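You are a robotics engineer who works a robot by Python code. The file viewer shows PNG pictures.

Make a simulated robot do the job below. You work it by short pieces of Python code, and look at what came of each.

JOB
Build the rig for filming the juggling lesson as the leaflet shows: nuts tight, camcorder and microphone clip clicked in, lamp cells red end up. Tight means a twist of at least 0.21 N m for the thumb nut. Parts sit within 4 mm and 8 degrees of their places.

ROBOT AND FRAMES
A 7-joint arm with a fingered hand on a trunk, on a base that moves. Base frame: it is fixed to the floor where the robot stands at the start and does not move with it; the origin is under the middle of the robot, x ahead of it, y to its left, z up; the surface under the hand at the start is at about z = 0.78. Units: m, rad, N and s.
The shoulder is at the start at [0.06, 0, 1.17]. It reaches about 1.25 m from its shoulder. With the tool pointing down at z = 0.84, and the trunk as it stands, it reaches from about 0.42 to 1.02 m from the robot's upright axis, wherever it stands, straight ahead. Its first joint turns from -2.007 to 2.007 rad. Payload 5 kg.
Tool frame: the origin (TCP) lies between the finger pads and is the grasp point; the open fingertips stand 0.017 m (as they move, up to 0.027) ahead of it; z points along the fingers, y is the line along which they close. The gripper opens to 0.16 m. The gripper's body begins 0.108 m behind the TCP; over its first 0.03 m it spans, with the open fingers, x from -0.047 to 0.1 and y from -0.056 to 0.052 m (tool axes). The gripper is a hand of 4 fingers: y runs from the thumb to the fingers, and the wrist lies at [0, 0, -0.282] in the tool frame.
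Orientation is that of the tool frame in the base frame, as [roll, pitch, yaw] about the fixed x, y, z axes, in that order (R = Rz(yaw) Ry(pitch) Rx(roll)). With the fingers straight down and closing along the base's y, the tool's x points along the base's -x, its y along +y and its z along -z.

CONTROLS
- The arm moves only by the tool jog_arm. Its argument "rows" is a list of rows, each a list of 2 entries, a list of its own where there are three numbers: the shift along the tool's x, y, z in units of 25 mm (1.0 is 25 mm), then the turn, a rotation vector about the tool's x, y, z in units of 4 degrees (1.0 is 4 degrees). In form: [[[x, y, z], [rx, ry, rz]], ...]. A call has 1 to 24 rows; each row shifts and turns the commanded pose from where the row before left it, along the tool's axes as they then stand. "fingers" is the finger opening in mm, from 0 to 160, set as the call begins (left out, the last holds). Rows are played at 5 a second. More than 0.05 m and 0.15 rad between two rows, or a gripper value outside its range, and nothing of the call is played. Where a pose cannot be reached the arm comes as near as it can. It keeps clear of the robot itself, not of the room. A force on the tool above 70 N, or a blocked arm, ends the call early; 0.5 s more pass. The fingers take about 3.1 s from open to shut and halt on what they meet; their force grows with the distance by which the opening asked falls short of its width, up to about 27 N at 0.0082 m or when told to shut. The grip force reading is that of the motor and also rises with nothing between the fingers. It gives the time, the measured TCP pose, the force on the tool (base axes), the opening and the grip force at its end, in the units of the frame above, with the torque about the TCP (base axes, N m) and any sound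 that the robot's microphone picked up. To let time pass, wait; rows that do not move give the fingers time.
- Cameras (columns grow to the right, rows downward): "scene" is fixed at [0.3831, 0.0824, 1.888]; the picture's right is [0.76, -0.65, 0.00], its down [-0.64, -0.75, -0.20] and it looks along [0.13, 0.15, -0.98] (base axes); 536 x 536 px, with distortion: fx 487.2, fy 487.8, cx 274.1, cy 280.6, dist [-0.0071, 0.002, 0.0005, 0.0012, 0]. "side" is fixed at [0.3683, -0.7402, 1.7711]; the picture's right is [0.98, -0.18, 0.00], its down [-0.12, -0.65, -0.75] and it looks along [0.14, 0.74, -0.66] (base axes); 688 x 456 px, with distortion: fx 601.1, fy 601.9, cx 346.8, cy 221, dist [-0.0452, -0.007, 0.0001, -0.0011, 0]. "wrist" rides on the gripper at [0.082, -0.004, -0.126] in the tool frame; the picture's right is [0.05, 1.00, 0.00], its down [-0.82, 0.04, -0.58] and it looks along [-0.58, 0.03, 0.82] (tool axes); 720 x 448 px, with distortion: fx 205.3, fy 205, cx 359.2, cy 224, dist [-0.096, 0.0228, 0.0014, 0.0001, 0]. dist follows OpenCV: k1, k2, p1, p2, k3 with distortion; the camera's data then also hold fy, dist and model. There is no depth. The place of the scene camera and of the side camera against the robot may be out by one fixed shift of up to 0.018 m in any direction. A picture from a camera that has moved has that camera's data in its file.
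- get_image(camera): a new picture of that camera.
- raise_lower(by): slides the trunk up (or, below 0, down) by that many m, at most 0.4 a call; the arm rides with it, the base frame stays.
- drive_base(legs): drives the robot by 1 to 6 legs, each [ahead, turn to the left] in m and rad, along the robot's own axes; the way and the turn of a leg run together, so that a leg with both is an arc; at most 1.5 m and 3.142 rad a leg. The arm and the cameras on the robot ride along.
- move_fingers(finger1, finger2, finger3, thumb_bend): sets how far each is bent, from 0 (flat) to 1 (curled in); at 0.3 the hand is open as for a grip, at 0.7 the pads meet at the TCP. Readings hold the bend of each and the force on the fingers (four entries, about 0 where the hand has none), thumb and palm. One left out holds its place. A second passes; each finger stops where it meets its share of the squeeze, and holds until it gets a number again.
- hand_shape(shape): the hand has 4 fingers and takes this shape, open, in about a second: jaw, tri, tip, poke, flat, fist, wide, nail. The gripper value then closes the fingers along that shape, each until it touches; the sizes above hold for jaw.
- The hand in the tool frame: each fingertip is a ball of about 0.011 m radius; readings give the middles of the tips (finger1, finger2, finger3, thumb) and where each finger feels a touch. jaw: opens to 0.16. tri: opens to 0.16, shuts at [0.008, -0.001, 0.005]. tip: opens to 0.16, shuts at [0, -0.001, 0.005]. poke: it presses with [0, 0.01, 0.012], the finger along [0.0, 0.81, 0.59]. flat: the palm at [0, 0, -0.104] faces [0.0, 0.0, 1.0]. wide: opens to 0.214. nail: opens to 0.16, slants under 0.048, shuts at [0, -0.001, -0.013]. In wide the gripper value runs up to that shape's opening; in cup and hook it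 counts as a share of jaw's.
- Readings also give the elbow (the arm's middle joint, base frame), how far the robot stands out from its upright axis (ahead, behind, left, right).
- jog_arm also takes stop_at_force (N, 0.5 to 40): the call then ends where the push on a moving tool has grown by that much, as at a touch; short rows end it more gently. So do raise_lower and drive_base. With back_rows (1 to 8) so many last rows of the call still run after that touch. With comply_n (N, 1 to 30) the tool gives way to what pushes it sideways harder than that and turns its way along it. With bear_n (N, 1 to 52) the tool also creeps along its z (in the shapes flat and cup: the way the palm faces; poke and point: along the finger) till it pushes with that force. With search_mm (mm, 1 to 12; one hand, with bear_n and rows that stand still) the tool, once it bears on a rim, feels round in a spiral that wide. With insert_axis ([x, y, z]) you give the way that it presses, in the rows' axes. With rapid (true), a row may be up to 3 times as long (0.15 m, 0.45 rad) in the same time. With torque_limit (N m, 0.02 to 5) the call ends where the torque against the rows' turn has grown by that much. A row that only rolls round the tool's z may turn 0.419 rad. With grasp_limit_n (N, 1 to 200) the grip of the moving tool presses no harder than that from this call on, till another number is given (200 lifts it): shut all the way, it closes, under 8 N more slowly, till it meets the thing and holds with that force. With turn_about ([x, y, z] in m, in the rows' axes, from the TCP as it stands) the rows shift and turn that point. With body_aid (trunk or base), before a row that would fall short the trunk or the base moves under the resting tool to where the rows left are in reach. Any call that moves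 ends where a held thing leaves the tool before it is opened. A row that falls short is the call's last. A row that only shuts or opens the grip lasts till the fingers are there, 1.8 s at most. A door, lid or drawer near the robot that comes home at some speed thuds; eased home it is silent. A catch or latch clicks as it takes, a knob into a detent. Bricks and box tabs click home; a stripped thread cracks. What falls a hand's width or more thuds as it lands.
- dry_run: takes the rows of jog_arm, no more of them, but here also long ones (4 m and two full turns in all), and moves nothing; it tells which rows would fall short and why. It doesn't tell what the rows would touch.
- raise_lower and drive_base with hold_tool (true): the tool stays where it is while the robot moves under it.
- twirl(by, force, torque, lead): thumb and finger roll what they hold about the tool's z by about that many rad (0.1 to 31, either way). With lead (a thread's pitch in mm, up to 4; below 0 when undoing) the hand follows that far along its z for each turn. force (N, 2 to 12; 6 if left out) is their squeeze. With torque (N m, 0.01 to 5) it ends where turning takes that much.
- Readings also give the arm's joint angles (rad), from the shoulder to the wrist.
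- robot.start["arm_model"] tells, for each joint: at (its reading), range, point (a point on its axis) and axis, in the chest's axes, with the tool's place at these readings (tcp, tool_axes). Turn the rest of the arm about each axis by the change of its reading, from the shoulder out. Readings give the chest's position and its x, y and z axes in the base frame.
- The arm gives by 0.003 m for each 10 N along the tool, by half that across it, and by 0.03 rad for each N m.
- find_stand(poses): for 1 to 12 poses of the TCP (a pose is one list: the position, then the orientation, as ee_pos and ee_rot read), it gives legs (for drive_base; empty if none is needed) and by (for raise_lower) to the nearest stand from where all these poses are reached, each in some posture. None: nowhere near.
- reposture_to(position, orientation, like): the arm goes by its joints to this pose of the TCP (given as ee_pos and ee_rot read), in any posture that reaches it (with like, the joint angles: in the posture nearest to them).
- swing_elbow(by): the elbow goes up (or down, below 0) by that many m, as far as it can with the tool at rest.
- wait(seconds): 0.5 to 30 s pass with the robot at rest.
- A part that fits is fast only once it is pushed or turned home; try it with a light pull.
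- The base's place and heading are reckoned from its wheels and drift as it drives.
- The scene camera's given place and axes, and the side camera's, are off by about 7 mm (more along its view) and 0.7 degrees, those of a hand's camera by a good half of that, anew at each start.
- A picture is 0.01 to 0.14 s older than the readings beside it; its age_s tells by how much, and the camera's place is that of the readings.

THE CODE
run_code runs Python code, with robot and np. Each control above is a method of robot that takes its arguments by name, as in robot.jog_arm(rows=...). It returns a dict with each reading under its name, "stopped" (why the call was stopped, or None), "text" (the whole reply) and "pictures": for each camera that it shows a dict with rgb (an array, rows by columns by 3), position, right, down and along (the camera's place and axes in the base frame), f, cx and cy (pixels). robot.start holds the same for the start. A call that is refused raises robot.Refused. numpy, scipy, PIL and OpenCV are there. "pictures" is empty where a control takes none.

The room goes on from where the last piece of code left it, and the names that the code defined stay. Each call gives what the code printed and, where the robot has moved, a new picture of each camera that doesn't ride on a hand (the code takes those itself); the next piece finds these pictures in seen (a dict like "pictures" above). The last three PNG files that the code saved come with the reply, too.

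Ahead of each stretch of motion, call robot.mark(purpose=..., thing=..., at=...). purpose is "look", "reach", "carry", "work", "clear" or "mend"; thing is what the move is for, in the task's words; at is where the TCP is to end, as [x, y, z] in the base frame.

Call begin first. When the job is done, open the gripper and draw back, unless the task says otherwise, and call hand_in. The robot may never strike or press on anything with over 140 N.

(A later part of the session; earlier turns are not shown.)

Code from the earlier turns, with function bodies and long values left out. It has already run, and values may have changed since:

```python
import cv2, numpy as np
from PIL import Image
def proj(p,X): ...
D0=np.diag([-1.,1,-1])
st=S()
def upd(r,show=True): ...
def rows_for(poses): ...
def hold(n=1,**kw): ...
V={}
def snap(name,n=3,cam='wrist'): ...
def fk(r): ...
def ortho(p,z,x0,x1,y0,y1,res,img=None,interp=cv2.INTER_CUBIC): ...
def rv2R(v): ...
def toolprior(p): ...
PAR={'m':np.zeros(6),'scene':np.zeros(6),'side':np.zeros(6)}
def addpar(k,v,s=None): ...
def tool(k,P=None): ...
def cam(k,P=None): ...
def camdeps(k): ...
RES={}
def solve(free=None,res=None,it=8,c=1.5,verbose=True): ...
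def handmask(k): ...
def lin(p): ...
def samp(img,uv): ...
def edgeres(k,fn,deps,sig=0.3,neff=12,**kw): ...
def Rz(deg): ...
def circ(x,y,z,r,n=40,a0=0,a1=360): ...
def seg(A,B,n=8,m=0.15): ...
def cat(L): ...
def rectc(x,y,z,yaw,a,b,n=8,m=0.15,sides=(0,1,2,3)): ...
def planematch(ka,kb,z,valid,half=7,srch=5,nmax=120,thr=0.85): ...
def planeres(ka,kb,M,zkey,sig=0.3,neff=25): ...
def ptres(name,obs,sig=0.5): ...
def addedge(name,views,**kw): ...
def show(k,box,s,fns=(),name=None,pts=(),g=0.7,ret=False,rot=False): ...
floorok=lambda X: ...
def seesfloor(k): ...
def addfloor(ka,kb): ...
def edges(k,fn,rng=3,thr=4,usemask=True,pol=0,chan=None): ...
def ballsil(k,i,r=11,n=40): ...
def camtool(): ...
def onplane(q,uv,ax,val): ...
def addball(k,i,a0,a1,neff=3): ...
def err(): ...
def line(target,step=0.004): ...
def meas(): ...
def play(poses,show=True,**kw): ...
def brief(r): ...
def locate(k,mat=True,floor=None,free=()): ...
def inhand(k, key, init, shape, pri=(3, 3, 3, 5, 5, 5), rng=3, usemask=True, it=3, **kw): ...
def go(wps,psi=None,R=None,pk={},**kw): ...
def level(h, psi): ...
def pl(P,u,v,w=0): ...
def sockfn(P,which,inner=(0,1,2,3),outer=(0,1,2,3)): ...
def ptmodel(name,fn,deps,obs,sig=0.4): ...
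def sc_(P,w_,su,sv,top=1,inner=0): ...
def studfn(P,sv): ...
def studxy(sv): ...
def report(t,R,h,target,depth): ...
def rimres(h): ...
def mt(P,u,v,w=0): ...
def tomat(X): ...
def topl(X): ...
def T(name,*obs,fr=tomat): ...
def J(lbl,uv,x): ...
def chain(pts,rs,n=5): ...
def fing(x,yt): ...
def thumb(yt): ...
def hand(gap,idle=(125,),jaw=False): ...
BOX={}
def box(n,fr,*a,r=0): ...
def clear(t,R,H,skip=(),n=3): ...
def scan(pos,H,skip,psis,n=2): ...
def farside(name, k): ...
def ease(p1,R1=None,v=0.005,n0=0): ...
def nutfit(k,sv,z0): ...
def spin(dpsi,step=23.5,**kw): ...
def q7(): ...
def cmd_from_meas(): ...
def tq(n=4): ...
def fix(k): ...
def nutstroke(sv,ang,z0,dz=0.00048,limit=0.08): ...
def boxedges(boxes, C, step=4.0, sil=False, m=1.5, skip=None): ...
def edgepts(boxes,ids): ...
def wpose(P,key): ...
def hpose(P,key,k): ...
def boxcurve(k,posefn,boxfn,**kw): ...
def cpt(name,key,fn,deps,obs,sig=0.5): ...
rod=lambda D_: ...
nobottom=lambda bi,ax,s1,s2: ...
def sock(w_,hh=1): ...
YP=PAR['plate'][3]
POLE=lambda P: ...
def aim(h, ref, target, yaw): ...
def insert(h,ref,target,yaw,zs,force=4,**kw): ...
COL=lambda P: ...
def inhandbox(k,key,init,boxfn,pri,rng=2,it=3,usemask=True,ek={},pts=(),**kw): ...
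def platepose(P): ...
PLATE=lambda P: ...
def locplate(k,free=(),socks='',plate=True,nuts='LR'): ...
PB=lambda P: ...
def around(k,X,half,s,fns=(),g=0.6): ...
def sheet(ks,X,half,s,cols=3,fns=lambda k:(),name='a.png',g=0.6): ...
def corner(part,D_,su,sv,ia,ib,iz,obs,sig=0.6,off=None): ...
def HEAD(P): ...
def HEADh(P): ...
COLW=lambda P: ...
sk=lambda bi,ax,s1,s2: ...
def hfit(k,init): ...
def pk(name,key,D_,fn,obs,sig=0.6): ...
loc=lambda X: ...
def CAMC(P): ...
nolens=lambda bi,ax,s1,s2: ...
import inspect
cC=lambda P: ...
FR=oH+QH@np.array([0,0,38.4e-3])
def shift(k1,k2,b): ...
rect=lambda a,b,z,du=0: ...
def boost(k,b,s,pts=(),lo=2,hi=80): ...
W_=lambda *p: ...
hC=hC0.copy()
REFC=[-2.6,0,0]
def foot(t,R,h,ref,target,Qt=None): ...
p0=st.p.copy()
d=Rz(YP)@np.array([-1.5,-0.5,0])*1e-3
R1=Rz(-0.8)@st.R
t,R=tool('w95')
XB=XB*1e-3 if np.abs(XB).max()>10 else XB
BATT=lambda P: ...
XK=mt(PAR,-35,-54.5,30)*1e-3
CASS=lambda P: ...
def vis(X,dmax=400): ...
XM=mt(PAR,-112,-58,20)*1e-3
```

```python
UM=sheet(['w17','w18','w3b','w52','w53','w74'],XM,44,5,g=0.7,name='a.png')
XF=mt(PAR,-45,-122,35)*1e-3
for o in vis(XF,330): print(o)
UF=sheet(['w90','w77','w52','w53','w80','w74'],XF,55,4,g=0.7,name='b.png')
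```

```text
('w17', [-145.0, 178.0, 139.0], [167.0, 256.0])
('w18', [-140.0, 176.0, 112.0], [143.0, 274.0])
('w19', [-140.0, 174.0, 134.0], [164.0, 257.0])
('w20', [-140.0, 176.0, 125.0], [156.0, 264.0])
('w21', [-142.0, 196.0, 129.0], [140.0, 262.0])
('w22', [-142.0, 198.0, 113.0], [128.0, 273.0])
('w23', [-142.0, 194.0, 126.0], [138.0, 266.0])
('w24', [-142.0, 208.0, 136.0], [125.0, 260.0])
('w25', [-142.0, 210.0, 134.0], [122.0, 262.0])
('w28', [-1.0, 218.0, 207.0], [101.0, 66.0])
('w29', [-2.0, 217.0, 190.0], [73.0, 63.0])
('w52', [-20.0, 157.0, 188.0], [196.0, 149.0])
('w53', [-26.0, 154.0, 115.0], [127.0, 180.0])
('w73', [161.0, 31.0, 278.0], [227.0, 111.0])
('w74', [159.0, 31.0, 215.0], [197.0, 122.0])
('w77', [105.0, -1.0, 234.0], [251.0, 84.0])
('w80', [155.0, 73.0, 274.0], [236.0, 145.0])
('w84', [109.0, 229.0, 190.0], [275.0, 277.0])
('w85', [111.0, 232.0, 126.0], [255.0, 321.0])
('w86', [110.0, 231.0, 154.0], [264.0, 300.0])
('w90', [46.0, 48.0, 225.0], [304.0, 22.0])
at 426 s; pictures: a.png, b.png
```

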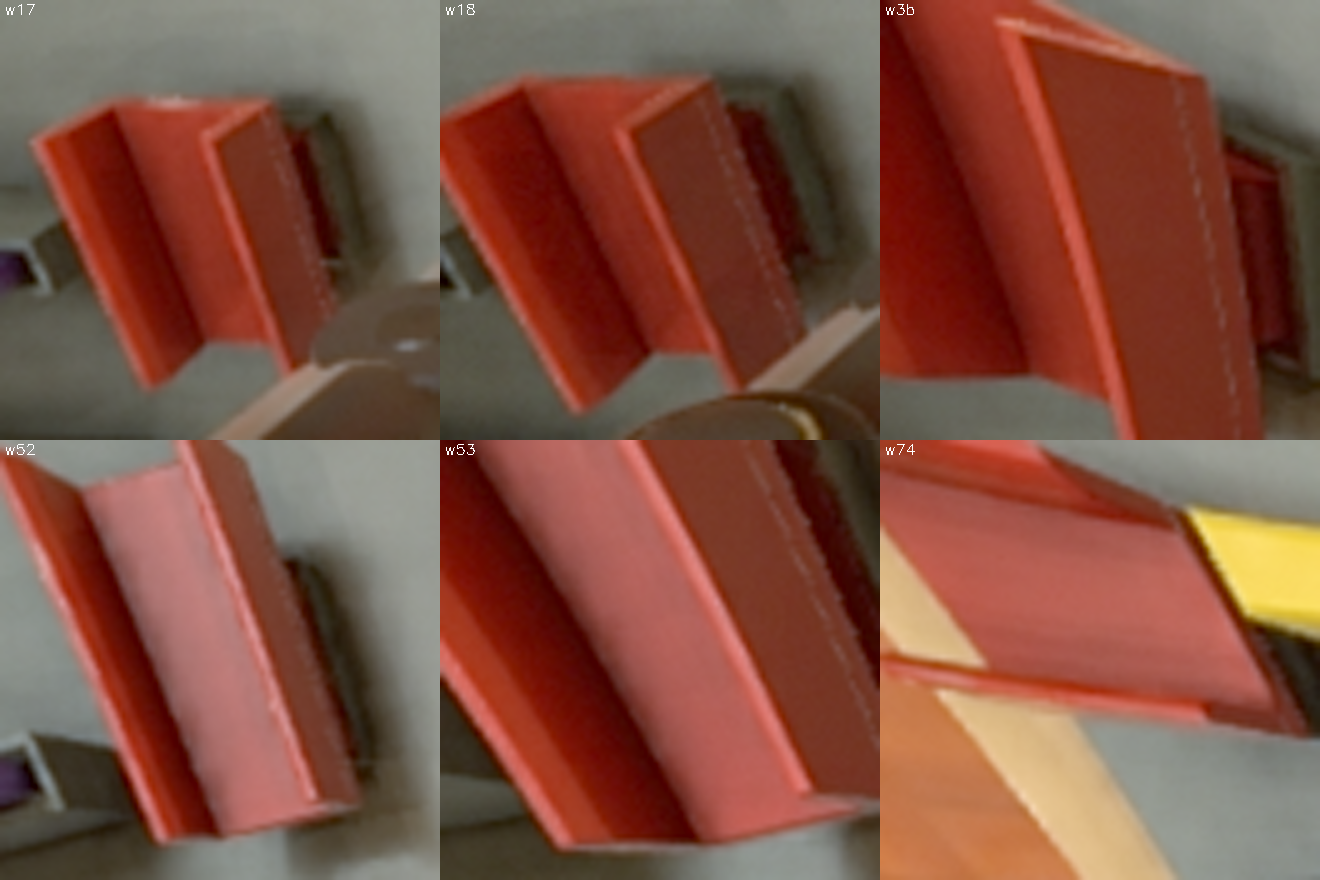

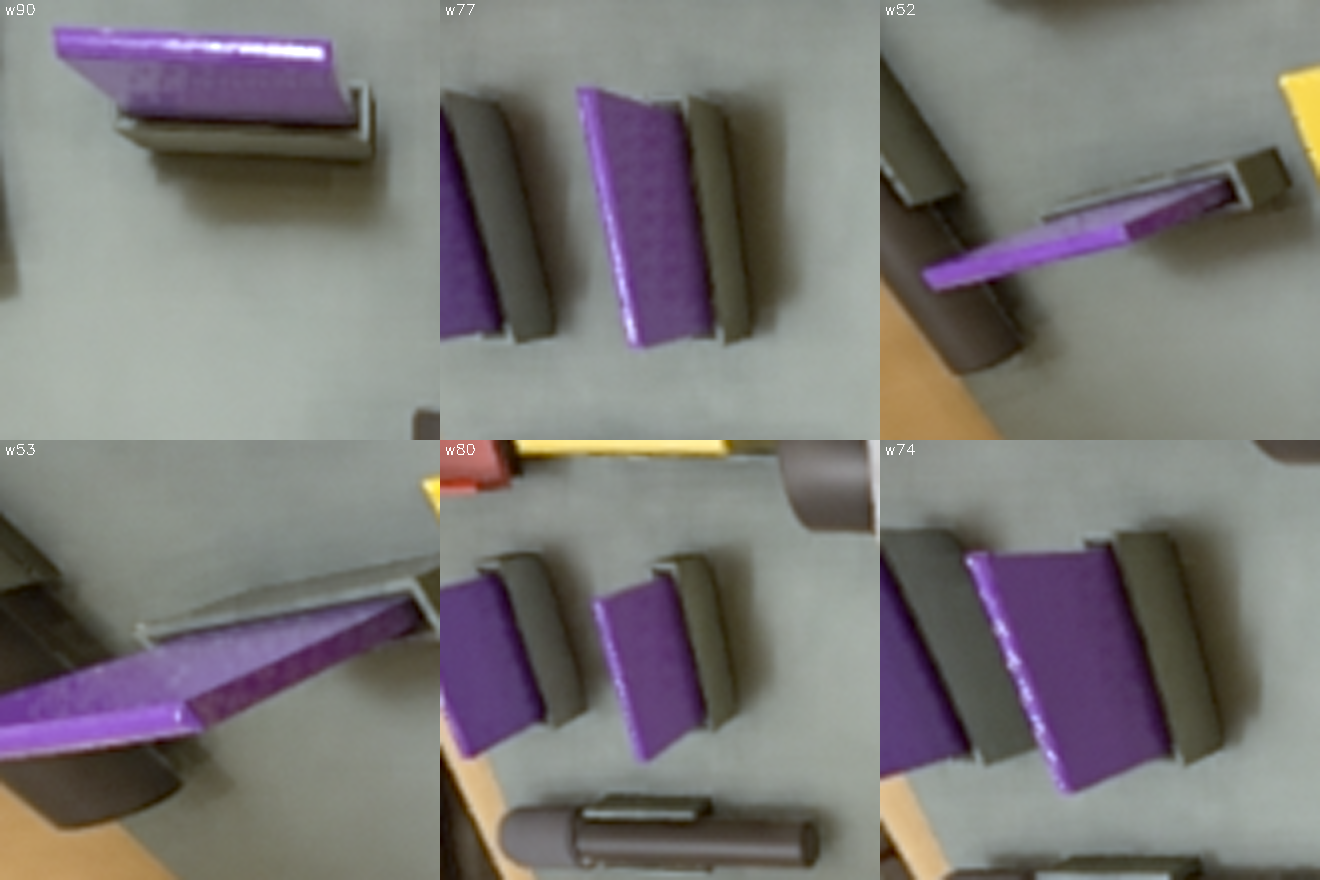

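```python
U=UM
addpar('clip',[*mt(PAR,-112,-58,0),13.7,0,0],[50,50,0.05,5,0.3,0.3]); addpar('clipD',[22,13,13,34,11,16])
CLIP=lambda P:(lambda a,b,z0,z1,bi,zi:[(-a,a,-b,b,z0,zi),(-a,a,-b,-bi,zi,z1),(-a,a,bi,b,zi,z1)])(*P['clipD'])
pk('c0','clip','clipD',lambda D:[-D[0],-D[1],D[3]],{'w17':(32,142)})
pk('c1','clip','clipD',lambda D:[-D[0],D[1],D[3]],{'w17':(216,143),'w18':(632,135),'w3b':(1022,30)})
pk('c2','clip','clipD',lambda D:[D[0],-D[1],D[3]],{'w17':(147,391),'w18':(577,413),'w52':(158,843),'w53':(560,850),'w74':(1207,722)})
pk('c3','clip','clipD',lambda D:[D[0],D[1],D[3]],{'w52':(318,799),'w53':(812,792)})
pk('c4','clip','clipD',lambda D:[-D[0],D[1],D[2]],{'w17':(272,100),'w18':(710,76),'w3b':(1204,76)})
pk('c5','clip','clipD',lambda D:[D[0],D[1],D[2]],{'w52':(361,805)})
pk('c6','clip','clipD',lambda D:[-D[0],-D[4],D[5]],{'w17':(115,108),'w18':(525,85),'w52':(82,489)})
pk('c7','clip','clipD',lambda D:[D[0],-D[4],D[5]],{'w17':(205,343),'w18':(650,350),'w52':(222,836),'w53':(705,843),'w3b':(1030,373)})
solve(free=['clip','clipD']); print(PAR['clip'],tomat(PAR['clip'][:3]*1e-3),PAR['clipD'])
U=UF
addpar('filA',[*mt(PAR,-45,-122,0),13.7,0,0],[50,50,0.05,5,1,1]); addpar('filD',[2,25,62])
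FIL=lambda P:[(-P['filD'][0],P['filD'][0],-P['filD'][1],P['filD'][1],0,P['filD'][2])]
pk('fa0','filA','filD',lambda D:[-D[0],-D[1],D[2]],{'w90':(54,28),'w77':(627,346),'w52':(921,272)})
pk('fa1','filA','filD',lambda D:[-D[0],D[1],D[2]],{'w90':(331,40),'w77':(577,88),'w52':(1122,225),'w53':(186,702),'w80':(594,600),'w74':(964,553)})
pk('fa2','filA','filD',lambda D:[D[0],D[1],D[2]],{'w90':(328,62),'w77':(595,89),'w52':(1128,243),'w53':(201,731)})
pk('fa3','filA','filD',lambda D:[D[0],-D[1],D[2]],{'w90':(56,50),'w77':(642,348),'w52':(933,292),'w80':(645,763),'w74':(1072,794)})
solve(free=['filA','filD']); print(PAR['filA'],tomat(PAR['filA'][:3]*1e-3),PAR['filD'])
sheet(['w17','w18','w3b','w52','w53','w74'],XM,44,5,g=0.7,name='a.png',fns=lambda k:[boxcurve(k,lambda P:wpose(P,'clip'),CLIP)])
XF2=mt(PAR,-105,-122,40)*1e-3
UF=sheet(['w17','w77','w52','w53','w80','w74'],XF2,55,4,g=0.7,name='b.png')
XMi=mt(PAR,-75,-198,15)*1e-3
for o in vis(XMi,380): print(o)
UMi=sheet(['w77','w74','w80','w73'],XMi,80,4,cols=2,g=0.6,name='c.png')
```

```text
rms(sig) 1.07 46
[392.3839 469.1705 786.862   13.7195  -0.0206   0.2047] [-111.9106  -57.4633    0.    ] [21.8836 13.5026 19.4085 36.577  10.4934 22.3584]
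rms(sig) 1.01 36
[472.8474 421.8968 786.862   13.3969  -0.4382  -0.278 ] [ -44.9658 -122.4831    0.    ] [ 1.7317 24.7341 61.2592]
('w17', [-115.0, 254.0, 159.0], [91.0, 218.0])
('w18', [-110.0, 252.0, 132.0], [47.0, 231.0])
('w19', [-110.0, 250.0, 154.0], [85.0, 217.0])
('w20', [-110.0, 252.0, 145.0], [71.0, 222.0])
('w21', [-112.0, 272.0, 149.0], [55.0, 222.0])
('w22', [-112.0, 274.0, 133.0], [33.0, 230.0])
('w23', [-112.0, 270.0, 146.0], [48.0, 225.0])
('w24', [-112.0, 284.0, 156.0], [28.0, 221.0])
('w25', [-112.0, 286.0, 154.0], [22.0, 223.0])
('w52', [10.0, 233.0, 208.0], [127.0, 129.0])
('w73', [191.0, 107.0, 298.0], [229.0, 163.0])
('w74', [189.0, 107.0, 235.0], [206.0, 183.0])
('w77', [135.0, 75.0, 254.0], [247.0, 154.0])
('w80', [185.0, 149.0, 294.0], [236.0, 190.0])
('w85', [141.0, 308.0, 146.0], [254.0, 334.0])
('w86', [140.0, 307.0, 174.0], [261.0, 317.0])
at 426 s; pictures: a.png, b.png, c.png
```

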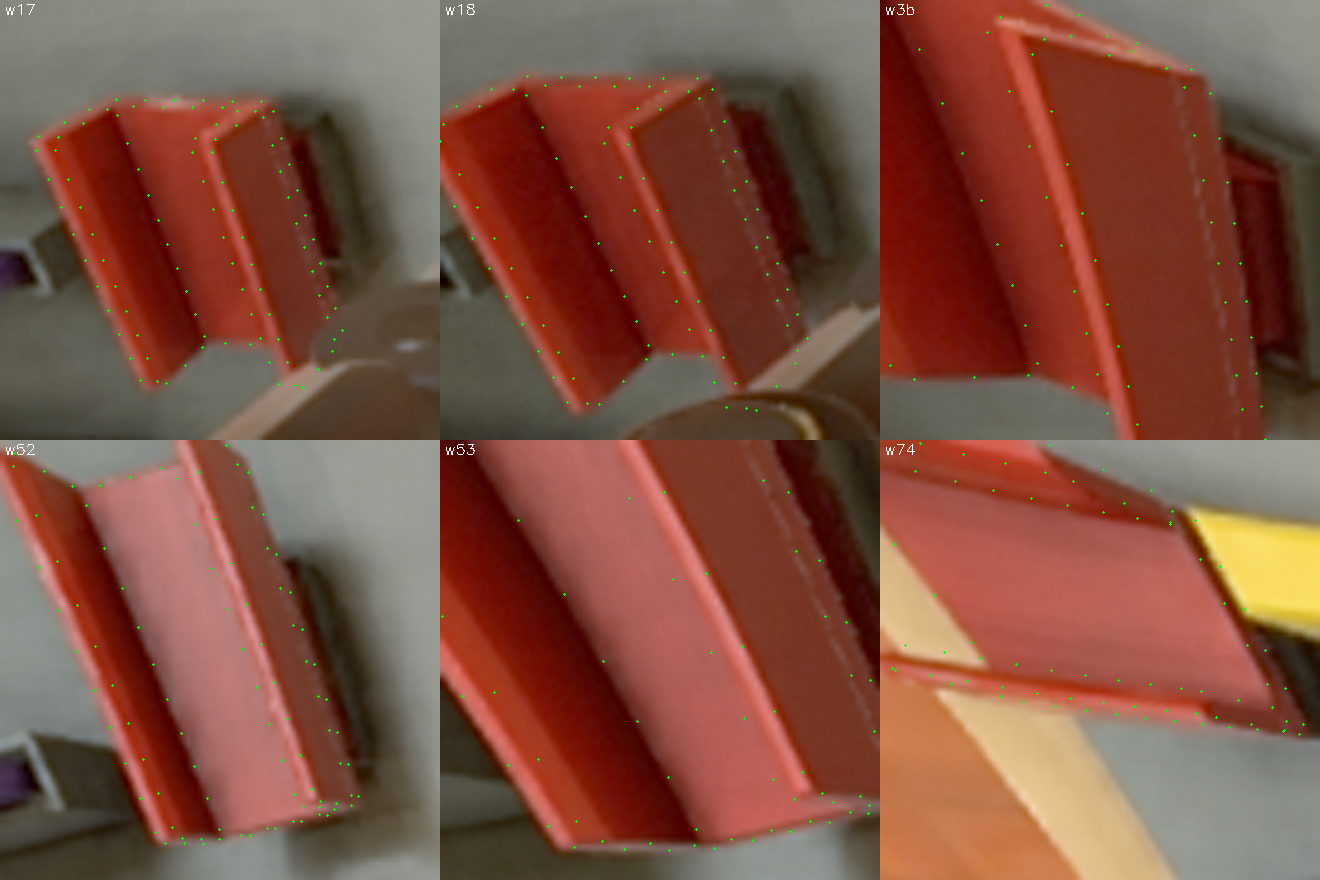

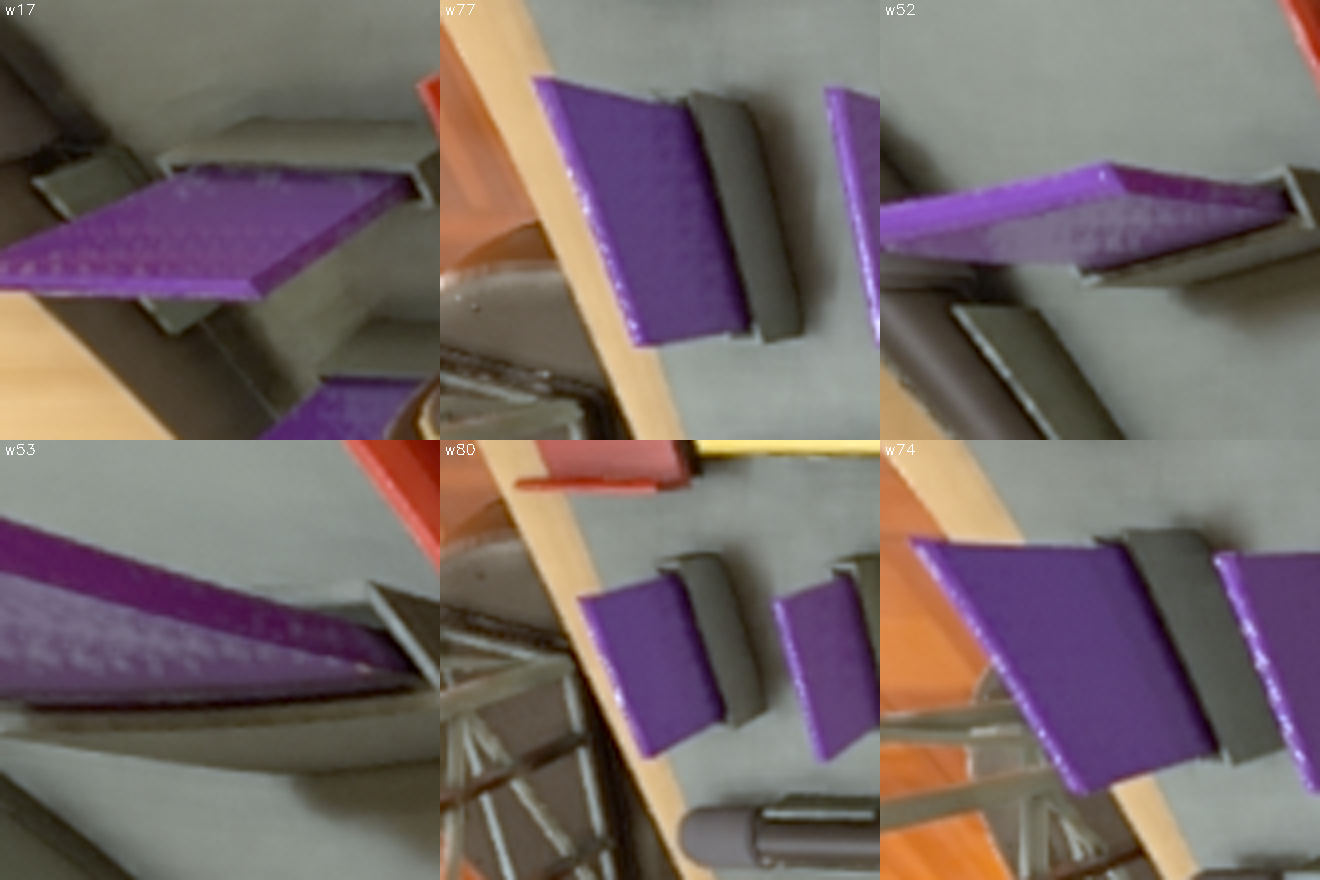

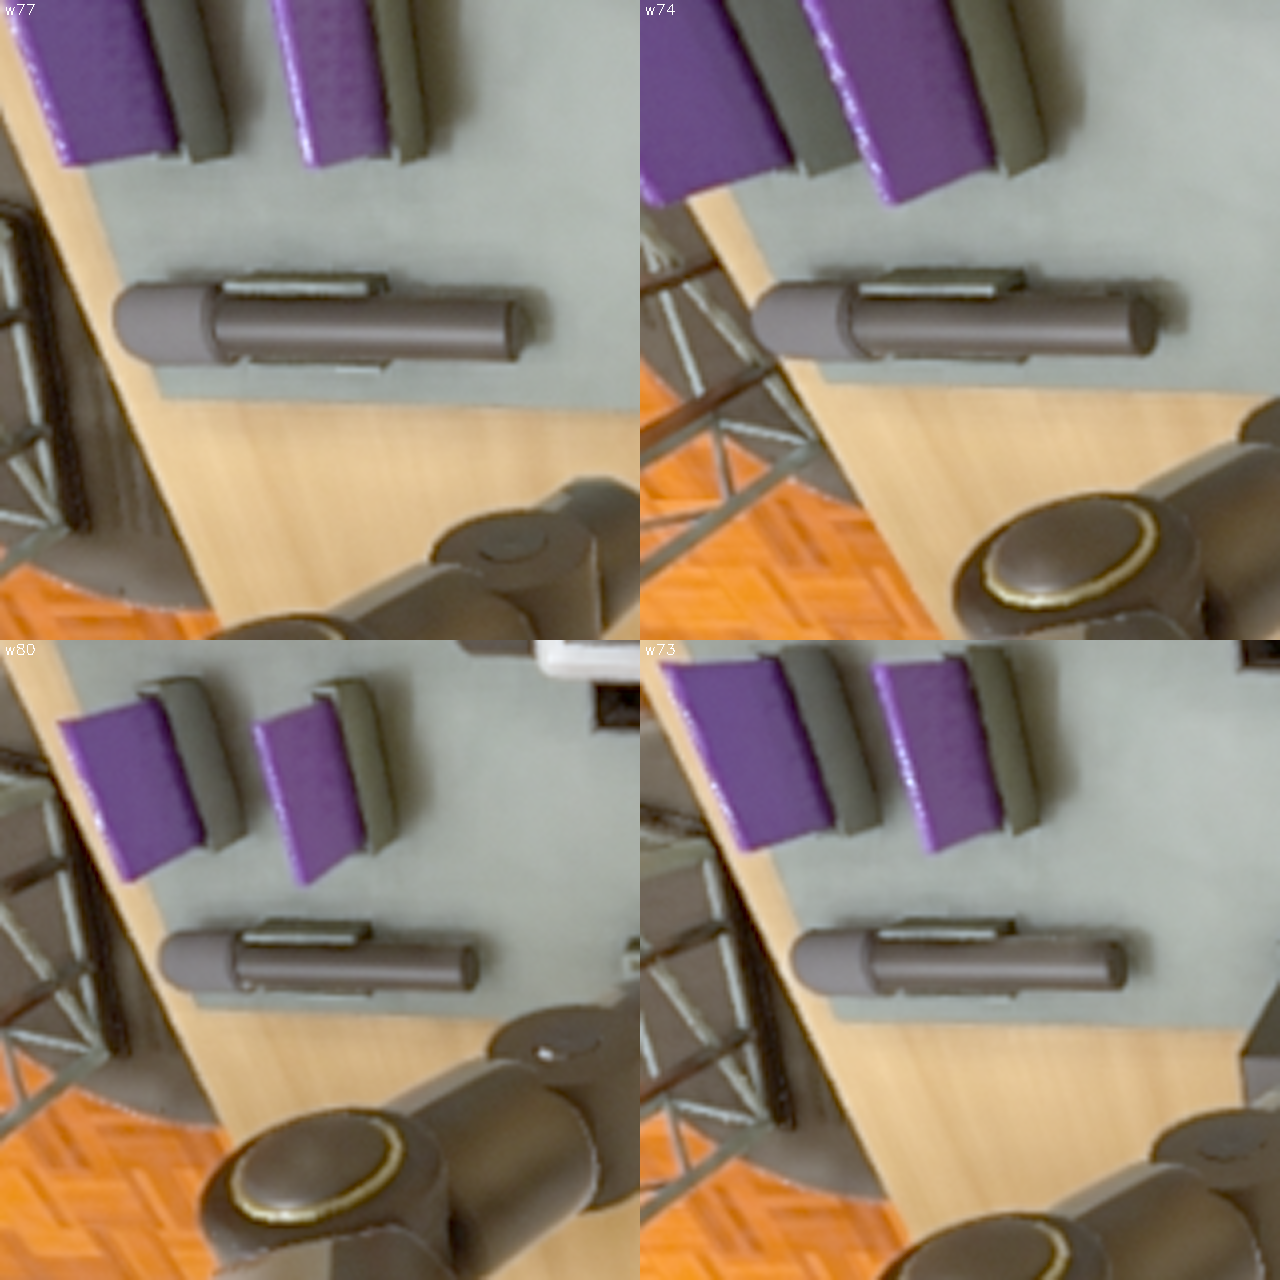

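```python
U=UF
addpar('filB',[*mt(PAR,-105,-122,0),13.7,0,0],[50,50,0.05,5,1,1])
pk('fb0','filB','filD',lambda D:[-D[0],-D[1],D[2]],{'w77':(632,344)})
pk('fb1','filB','filD',lambda D:[-D[0],D[1],D[2]],{'w17':(249,281),'w77':(532,76),'w52':(1106,162),'w80':(577,597),'w74':(908,537)})
pk('fb2','filB','filD',lambda D:[D[0],D[1],D[2]],{'w17':(262,298),'w77':(551,78),'w52':(1120,194)})
pk('fb3','filB','filD',lambda D:[D[0],-D[1],D[2]],{'w77':(644,347),'w80':(651,758),'w74':(1086,796)})
solve(free=['filA','filB','filD']); print(PAR['filB'],tomat(PAR['filB'][:3]*1e-3),PAR['filD'])
for k in BOX: print(k,BOX[k])
t,R=tool('w95'); o=t+R@hC[:3]*1e-3; Q=R@rv2R(np.radians(hC[3:]))@D0
addpar('camP',[*(o*1e3),np.degrees(np.arctan2(Q[1,0],Q[0,0])),0,0],[1.5,1.5,0.7,1.5,0.7,0.7]); print(PAR['camP'],topl(o))
```

```text
rms(sig) 1.03 60
[414.2326 407.8811 786.8619  12.6545  -0.0639  -0.0379] [-105.2322 -122.187    -0.0002] [ 1.776  24.7861 61.2689]
cell1 ('mat', array([-22.3, -22.3, 194.4, 194.4,   0. ,  44. ]), 7)
ch1 ('mat', array([-22.3, -22.3, 194.4, 194.4,   0. ,   3. ]), 11)
cell2 ('mat', array([-22.3, -22.3, 149.5, 149.5,   0. ,  44. ]), 7)
ch2 ('mat', array([-22.3, -22.3, 149.5, 149.5,   0. ,   3. ]), 11)
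cell3 ('mat', array([-22.3, -22.3, 104.8, 104.8,   0. ,  44. ]), 7)
ch3 ('mat', array([-22.3, -22.3, 104.8, 104.8,   0. ,   3. ]), 11)
cell4 ('mat', array([-22.3, -22.3,  60. ,  60. ,   0. ,  44. ]), 7)
ch4 ('mat', array([-22.3, -22.3,  60. ,  60. ,   0. ,   3. ]), 11)
batt ('mat', array([-39., -21., -11.,  21.,   0.,  55.]), 0)
batth ('mat', array([-43., -17., -15.,  25.,   0.,  13.]), 0)
lamp2 ('mat', array([ 83., 131.,  65., 121.,   0.,  70.]), 0)
lamp1 ('mat', array([ 83., 131., 151., 207.,   0.,  70.]), 0)
cass ('mat', array([-67.,  -4., -60., -48.,   0.,  49.]), 0)
cassh ('mat', array([-71.,   0., -64., -44.,   0.,  13.]), 0)
cam ('mat', array([ 38., 145., -98., -40.,   0.,  75.]), 0)
lens ('mat', array([ 28.,  40., -61., -61.,  37.,  37.]), 17)
clip ('mat', array([-135.,  -89.,  -73.,  -43.,    0.,   35.]), 0)
filtA ('mat', array([ -48.,  -43., -148.,  -96.,    0.,   63.]), 0)
filtB ('mat', array([-108., -103., -148.,  -96.,    0.,   63.]), 0)
mic ('mat', array([-135.,  -14., -211., -185.,    0.,   28.]), 0)
sockC ('pl', array([-28. ,   0.5, -14. ,  14. ,   0. ,  34. ]), 0)
sockL ('pl', array([-26. ,  -1.5,  96. , 120. ,   0. ,  35. ]), 0)
sockR ('pl', array([ -26. ,   -1.5, -120. ,  -96. ,    0. ,   35. ]), 0)
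lamp2f ('mat', array([ 74.,  84.,  65., 121.,  20.,  60.]), 0)
lamp1f ('mat', array([ 74.,  84., 151., 207.,  20.,  60.]), 0)
bin ('pl', array([-170.,  420., -500., -200.,   -8.,  135.]), 0)
nutL ('pl', array([36.5, 36.5, 58.3, 58.3,  0. , 14. ]), 14)
nutR ('pl', array([ 36.5,  36.5, -58.3, -58.3,   0. ,  14. ]), 14)
poleR ('pl', array([ -22. ,   -5.5, -116.5, -100. ,    0. ,  150. ]), 0)
colC ('pl', array([-24. ,  -3.5, -10. ,  10. ,   0. , 100. ]), 0)
poleL ('pl', array([-22. ,  -5.5, 100. , 116.5,   0. , 150. ]), 0)
headP ('pl', array([-42.,  14., -24.,  24.,  80., 119.]), 0)
handleP ('pl', array([ 14.,  58.,   0.,   0., 106., 106.]), 4)
[689.7282 -52.4115 902.6229  15.6759   0.       0.    ] [-11.1796   0.8812 112.5519]
at 426 s; pictures: none, as the robot has not moved
```

```python
BOX.pop('cam'); BOX.pop('lens')
box('batt','mat',-37.9,-21.8,-9.6,20.6,0,55); box('cass','mat',-65,-5.2,-59.6,-49.2,0,48); box('clip','mat',-133.8,-90,-71,-44,0,36.6)
box('filtA','mat',-47,-43,-147.5,-97.5,0,61.5); box('filtB','mat',-107.3,-103.2,-147.2,-97.2,0,61.5)
for i in range(1,5):
    v=BOX['cell%d'%i][1][2]; box('cell%d'%i,'mat',-22.3,-22.3,v,v,0,46.5,r=7.2)
def cambox():
    c=topl(PAR['camP'][:3]*1e-3); b=lambda n,u0,u1,v0,v1,w0,w1,r=0: box(n,'pl',c[0]+u0,c[0]+u1,c[1]+v0,c[1]+v1,c[2]+w0,c[2]+w1,r=r)
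    b('body',-39.4,39.4,-18.1,18.1,14,64.6,r=3); b('shoe',-31.7,-4.9,-11.2,11.2,67,76.3); b('kpock',-31,34.3,-37.1,-21,23,55.2); b('bpock',42,64.7,-17.7,17.7,23,54.2); b('lensP',-60,-45,0,0,41,41,r=17)
cambox()
Cw=lambda *p:(lambda o,Q:o+Q@np.array(p)*1e-3)(*wpose(PAR,'camP'))
M=lambda *p:mt(PAR,*p)*1e-3
ID=(95,110,125)
print('battery at mat'); 
for z in (52,): scan(M(-29.9,5.5,z),hand(40,ID),('batt','batth'),[13.7,193.7,3.7,23.7],3)
print('battery at pocket'); scan(Cw(54,0,77),hand(38,ID),(),[15.7,195.7],3)
print('cassette at mat'); scan(M(-35,-54.4,46),hand(68,ID),('cass','cassh'),[-76.3,103.7],4)
for u in (-35,-25,-15): print(u); scan(M(u,-54.4,46),hand(20,ID),('cass','cassh','batt','batth'),[13.7,193.7],3)
print('cassette at pocket')
for z in (71,76,81,86): print(z); scan(Cw(1.7,-29.4,z),hand(60,ID),(),[-74.3,105.7],2); scan(Cw(11.7,-29.4,z),hand(10,ID),(),[15.7,195.7],2)
```

```text
battery at mat
13.7 [(1.6, 'cell4', 'f2'), (5.2, 'cell3', 'f3'), (8.2, 'cass', 'th')]
193.7 [(2.4, 'filtA', 'f3'), (2.6, 'cell4', 'th'), (6.5, 'cass', 'f2')]
3.7 [(0.6, 'cell4', 'f2'), (2.9, 'cell3', 'f1'), (8.7, 'cass', 'th')]
23.7 [(-12.2, 'cell3', 'f3'), (5.5, 'cell4', 'f2'), (8.1, 'cell2', 'f3')]
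battery at pocket
15.7 [(6.0, 'body', 'th'), (10.5, 'bpock', 'f2'), (14.6, 'kpock', 'th')]
195.7 [(6.0, 'body', 'f2'), (9.6, 'bpock', 'f2'), (15.1, 'kpock', 'f2')]
cassette at mat
-76.3 [(-2.1, 'clip', 'th'), (32.7, 'filtB', 'th'), (42.8, 'filtA', 'th'), (44.1, 'batth', 'f2')]
103.7 [(0.2, 'clip', 'f2'), (6.9, 'filtB', 'f1'), (43.4, 'batt', 'th'), (43.5, 'filtA', 'f2')]
-35
13.7 [(-1.7, 'filtA', 'th'), (0.7, 'cell4', 'f3'), (23.3, 'cell3', 'f3')]
193.7 [(-2.2, 'filtA', 'f2'), (20.0, 'mic', 'f3'), (27.2, 'filtB', 'f3')]
-25
13.7 [(6.5, 'filtA', 'th'), (10.3, 'cell4', 'f3'), (28.4, 'cell3', 'f3')]
193.7 [(-3.0, 'filtA', 'f3'), (20.0, 'mic', 'f3'), (37.2, 'filtB', 'f3')]
-15
13.7 [(5.7, 'cell4', 'f1'), (15.8, 'filtA', 'th'), (25.8, 'cell3', 'f1')]
193.7 [(-11.0, 'filtA', 'f3'), (20.0, 'mic', 'f3'), (47.2, 'filtB', 'f3')]
cassette at pocket
71
-74.3 [(-3.2, 'body', 'th'), (2.3, 'kpock', 'f2')]
105.7 [(-3.3, 'body', 'th'), (1.8, 'kpock', 'f2')]
15.7 [(-13.1, 'body', 'f2'), (1.7, 'kpock', 'f2')]
195.7 [(-12.9, 'body', 'th'), (1.9, 'kpock', 'f2')]
76
-74.3 [(-1.3, 'body', 'th'), (6.5, 'kpock', 'f2')]
105.7 [(-1.4, 'body', 'th'), (5.8, 'kpock', 'f2')]
15.7 [(-8.1, 'body', 'f2'), (5.7, 'kpock', 'f2')]
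195.7 [(-7.9, 'body', 'th'), (4.2, 'shoe', 'th')]
81
-74.3 [(1.8, 'body', 'f2'), (8.3, 'shoe', 'th')]
105.7 [(1.8, 'body', 'th'), (9.3, 'kpock', 'f2')]
15.7 [(-5.6, 'body', 'f2'), (6.5, 'shoe', 'f2')]
195.7 [(-5.6, 'body', 'th'), (4.5, 'shoe', 'th')]
86
-74.3 [(5.5, 'body', 'f2'), (9.1, 'shoe', 'th')]
105.7 [(5.7, 'body', 'th'), (9.7, 'shoe', 'f2')]
15.7 [(-0.6, 'body', 'f2'), (6.9, 'shoe', 'f2')]
195.7 [(-0.6, 'body', 'th'), (5.4, 'shoe', 'th')]
at 426 s; pictures: none, as the robot has not moved
```

```python
fix('w95'); p0=st.p.copy()
up=p0+Rz(YP)@np.array([0.012,0.012,0])+[0,0,0.07]
robot.mark(purpose='clear',thing='camcorder',at=list(up))
ps=[(p0,st.R)]*2+[(p0+[0,0,z],st.R) for z in (0.004,0.014,0.03)]+[(p0+(up-p0)*[f,f,0]+[0,0,z],st.R) for f,z in ((0.4,0.048),(0.8,0.062),(1,0.07))]
r=play(ps,fingers=90)
r=upd(robot.hand_shape(shape='tip'))
snap('w96'); locplate('w96')
fn=boxcurve('w96',lambda P:wpose(P,'camP'),CAMC,skip=nolens)
show('w96',(250,60,450,260),6,fns=[fn],name='a.png');
snap('sd96',3,'side'); snap('sc96',3,'scene'); o,_=around('sd96',FR+[0,0,0.02],50,7); o2,_=around('sc96',FR+[0,0,0.02],50,7); Image.fromarray(np.hstack([o,o2])).save('b.png')
```

```text
t=429.4 pos=[ 0.6998 -0.043   1.0194] psi=15.56 tilt=[0.14 0.55] F=[-0.1, -0.2, -0.2] T=[0.0, 0.04, 0.04] gap=0.0882 grip=0.1 ff=[0.0, 0.0, 0.0, 0.0, 0.1, 0.1]
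t=430.3 pos=[ 0.6997 -0.043   1.0194] psi=15.56 tilt=[0.14 0.55] F=[0.4, 0.5, -0.7] T=[0.03, 0.01, -0.05] gap=0.1595 grip=0.0 ff=[0.0, 0.0, 0.0, 0.0, 0.1, 0.0]
at 430 s; pictures: scene, side, a.png, b.png
```

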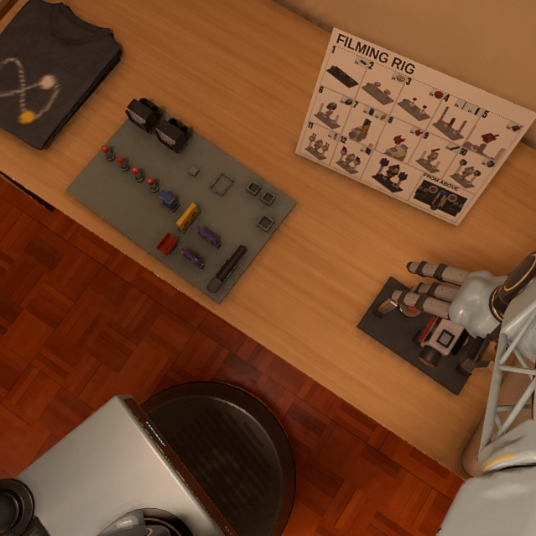

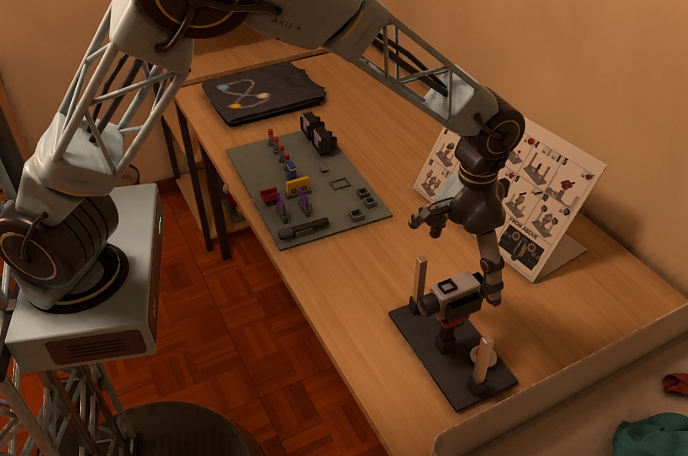

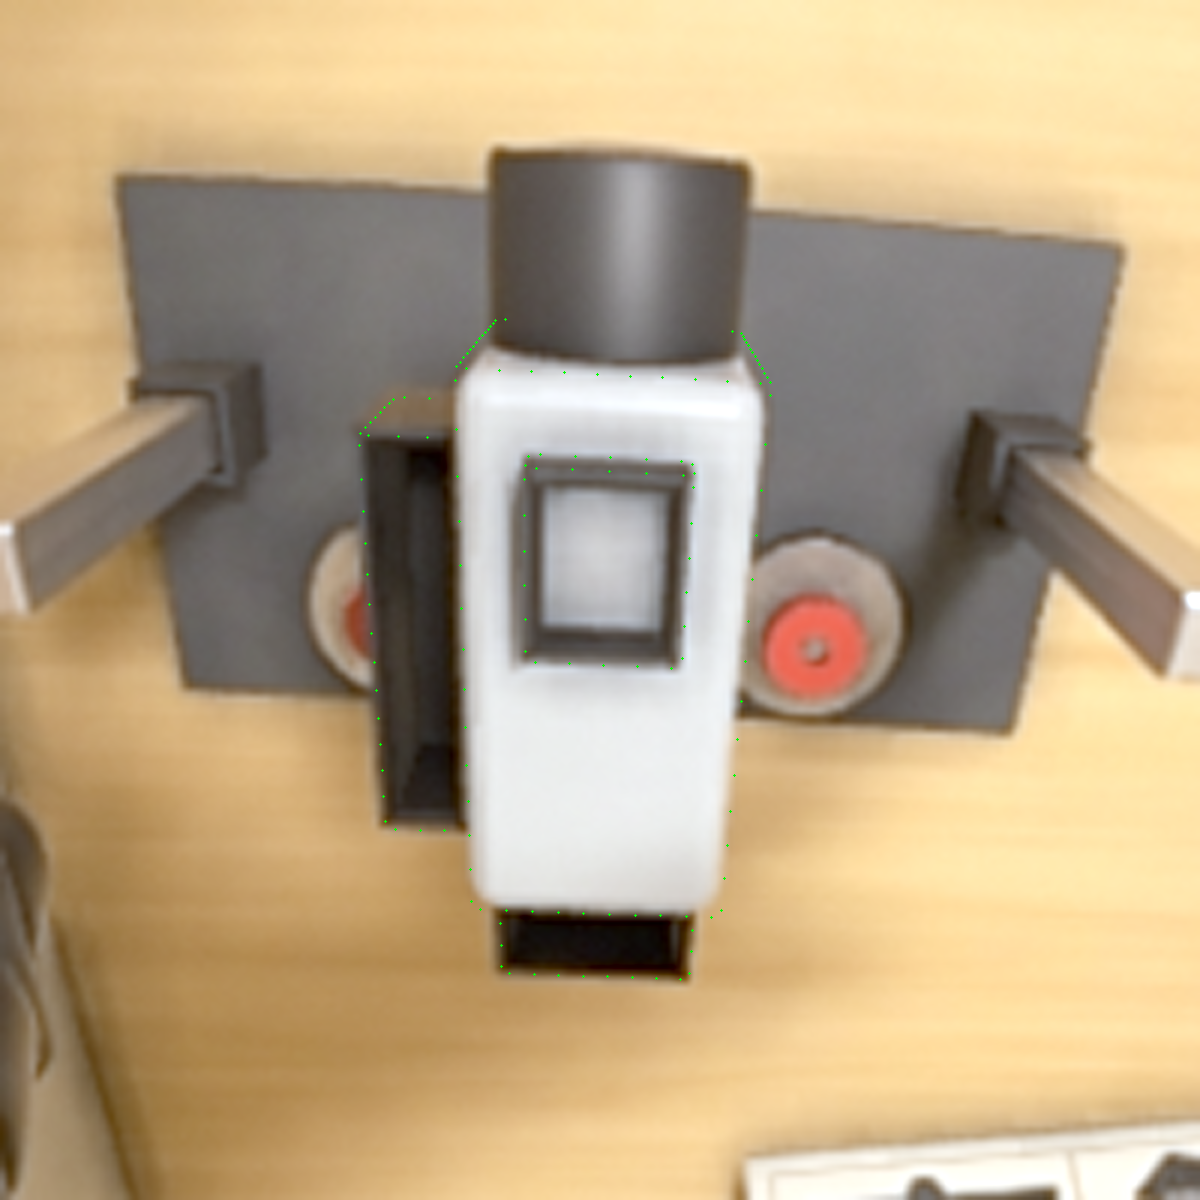

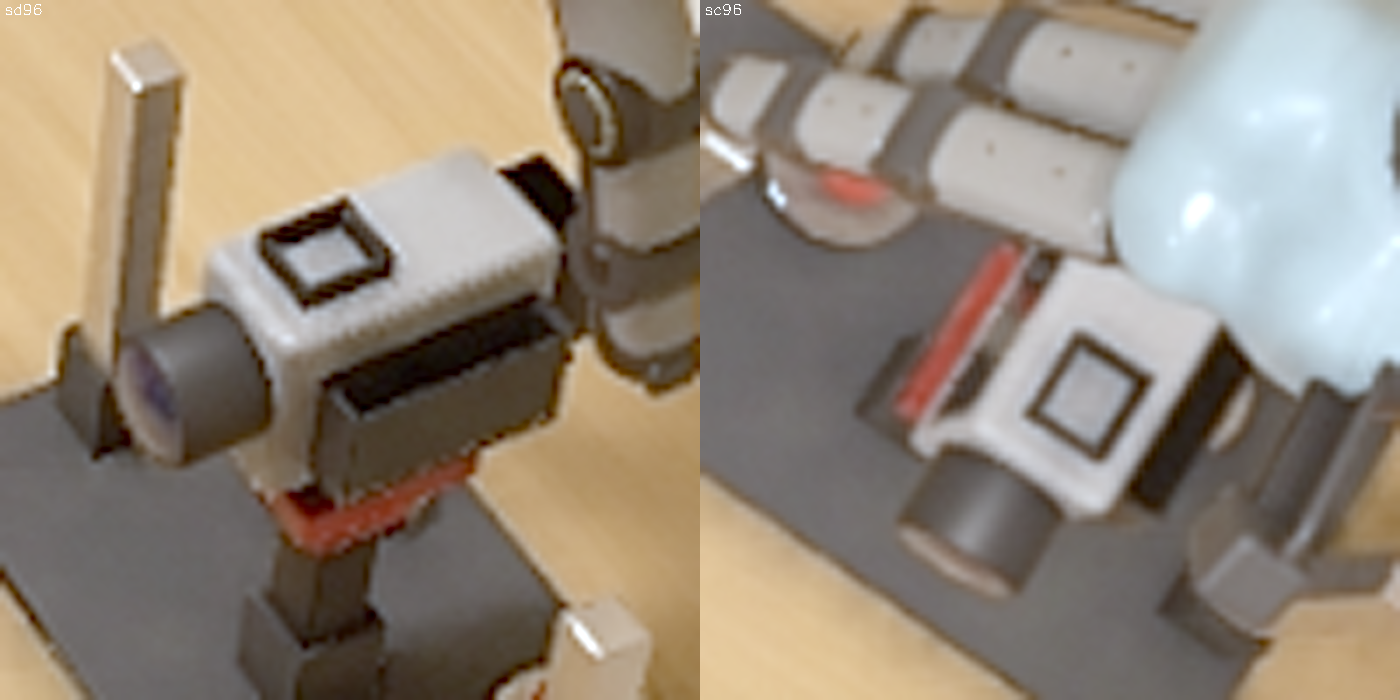

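```python
Km=lambda *p:(lambda o,Q:o+Q@np.array(p)*1e-3)(*wpose(PAR,'camc'))
fC=lambda k,key='camc':[boxcurve(k,lambda P:wpose(P,key),CAMC,skip=lambda bi,*a:bi in(0,4))]
U=sheet(['w73','w74','w80','w77'],Km(10,-8,55),55,6,cols=2,g=0.45,name='a.png',fns=fC)
print(PAR['camD'],[k for k in RES if 'camD' in RES[k][0]])
```

```text
[ 42.4063  21.0894  11.0396  67.6378 -18.2798  13.4164  11.1752  76.279    1.7103  32.5962  37.1015  55.1936  64.7237  17.6599  54.2463  22.8911] ['pm_shoeFL_w73', 'pm_shoeFL_w80', 'pm_shoeFL_w84', 'pm_shoeBL_w73', 'pm_shoeBL_w80', 'pm_shoeBL_w84', 'pm_shoeBR_w73', 'pm_shoeBR_w80', 'pm_shoeBR_w84', 'pm_shoeBR_w77', 'pm_shoeFR_w73', 'pm_shoeFR_w80', 'pm_shoeFR_w84', 'pm_shoeFR_w77', 'pm_bodyFL_w73', 'pm_bodyFL_w80', 'pm_bodyFL_w84', 'pm_bodyBL_w73', 'pm_bodyBL_w80', 'pm_bodyBL_w84', 'pm_bodyBR_w73', 'pm_bodyBR_w80', 'pm_bodyBR_w84', 'pm_bodyFR_w73', 'pm_bodyFR_w80', 'pm_bodyFR_w84', 'pm_bbF_w84', 'pm_bbF_w2', 'pm_bbF_w1', 'pm_bbB_w84', 'pm_cpFR_w73', 'pm_cpFR_w80', 'pm_cpFR_w77', 'pm_cpBR_w73', 'pm_cpBR_w80', 'pm_cpBR_w77', 'pm_bpBL_w73', 'pm_bpBL_w80', 'pm_bpBL_w84', 'pm_bpBR_w73', 'pm_bpBR_w80', 'pm_bpBR_w84', 'pm_bpb_w84', 'pm_shoeC_sc0', 'pm_shoeC_sd0', 'pm_shoeC_w0', 'pm_shoeC_w1', 'pm_shoeC_w2', 'e_camc_w90']
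at 430 s; pictures: a.png
```

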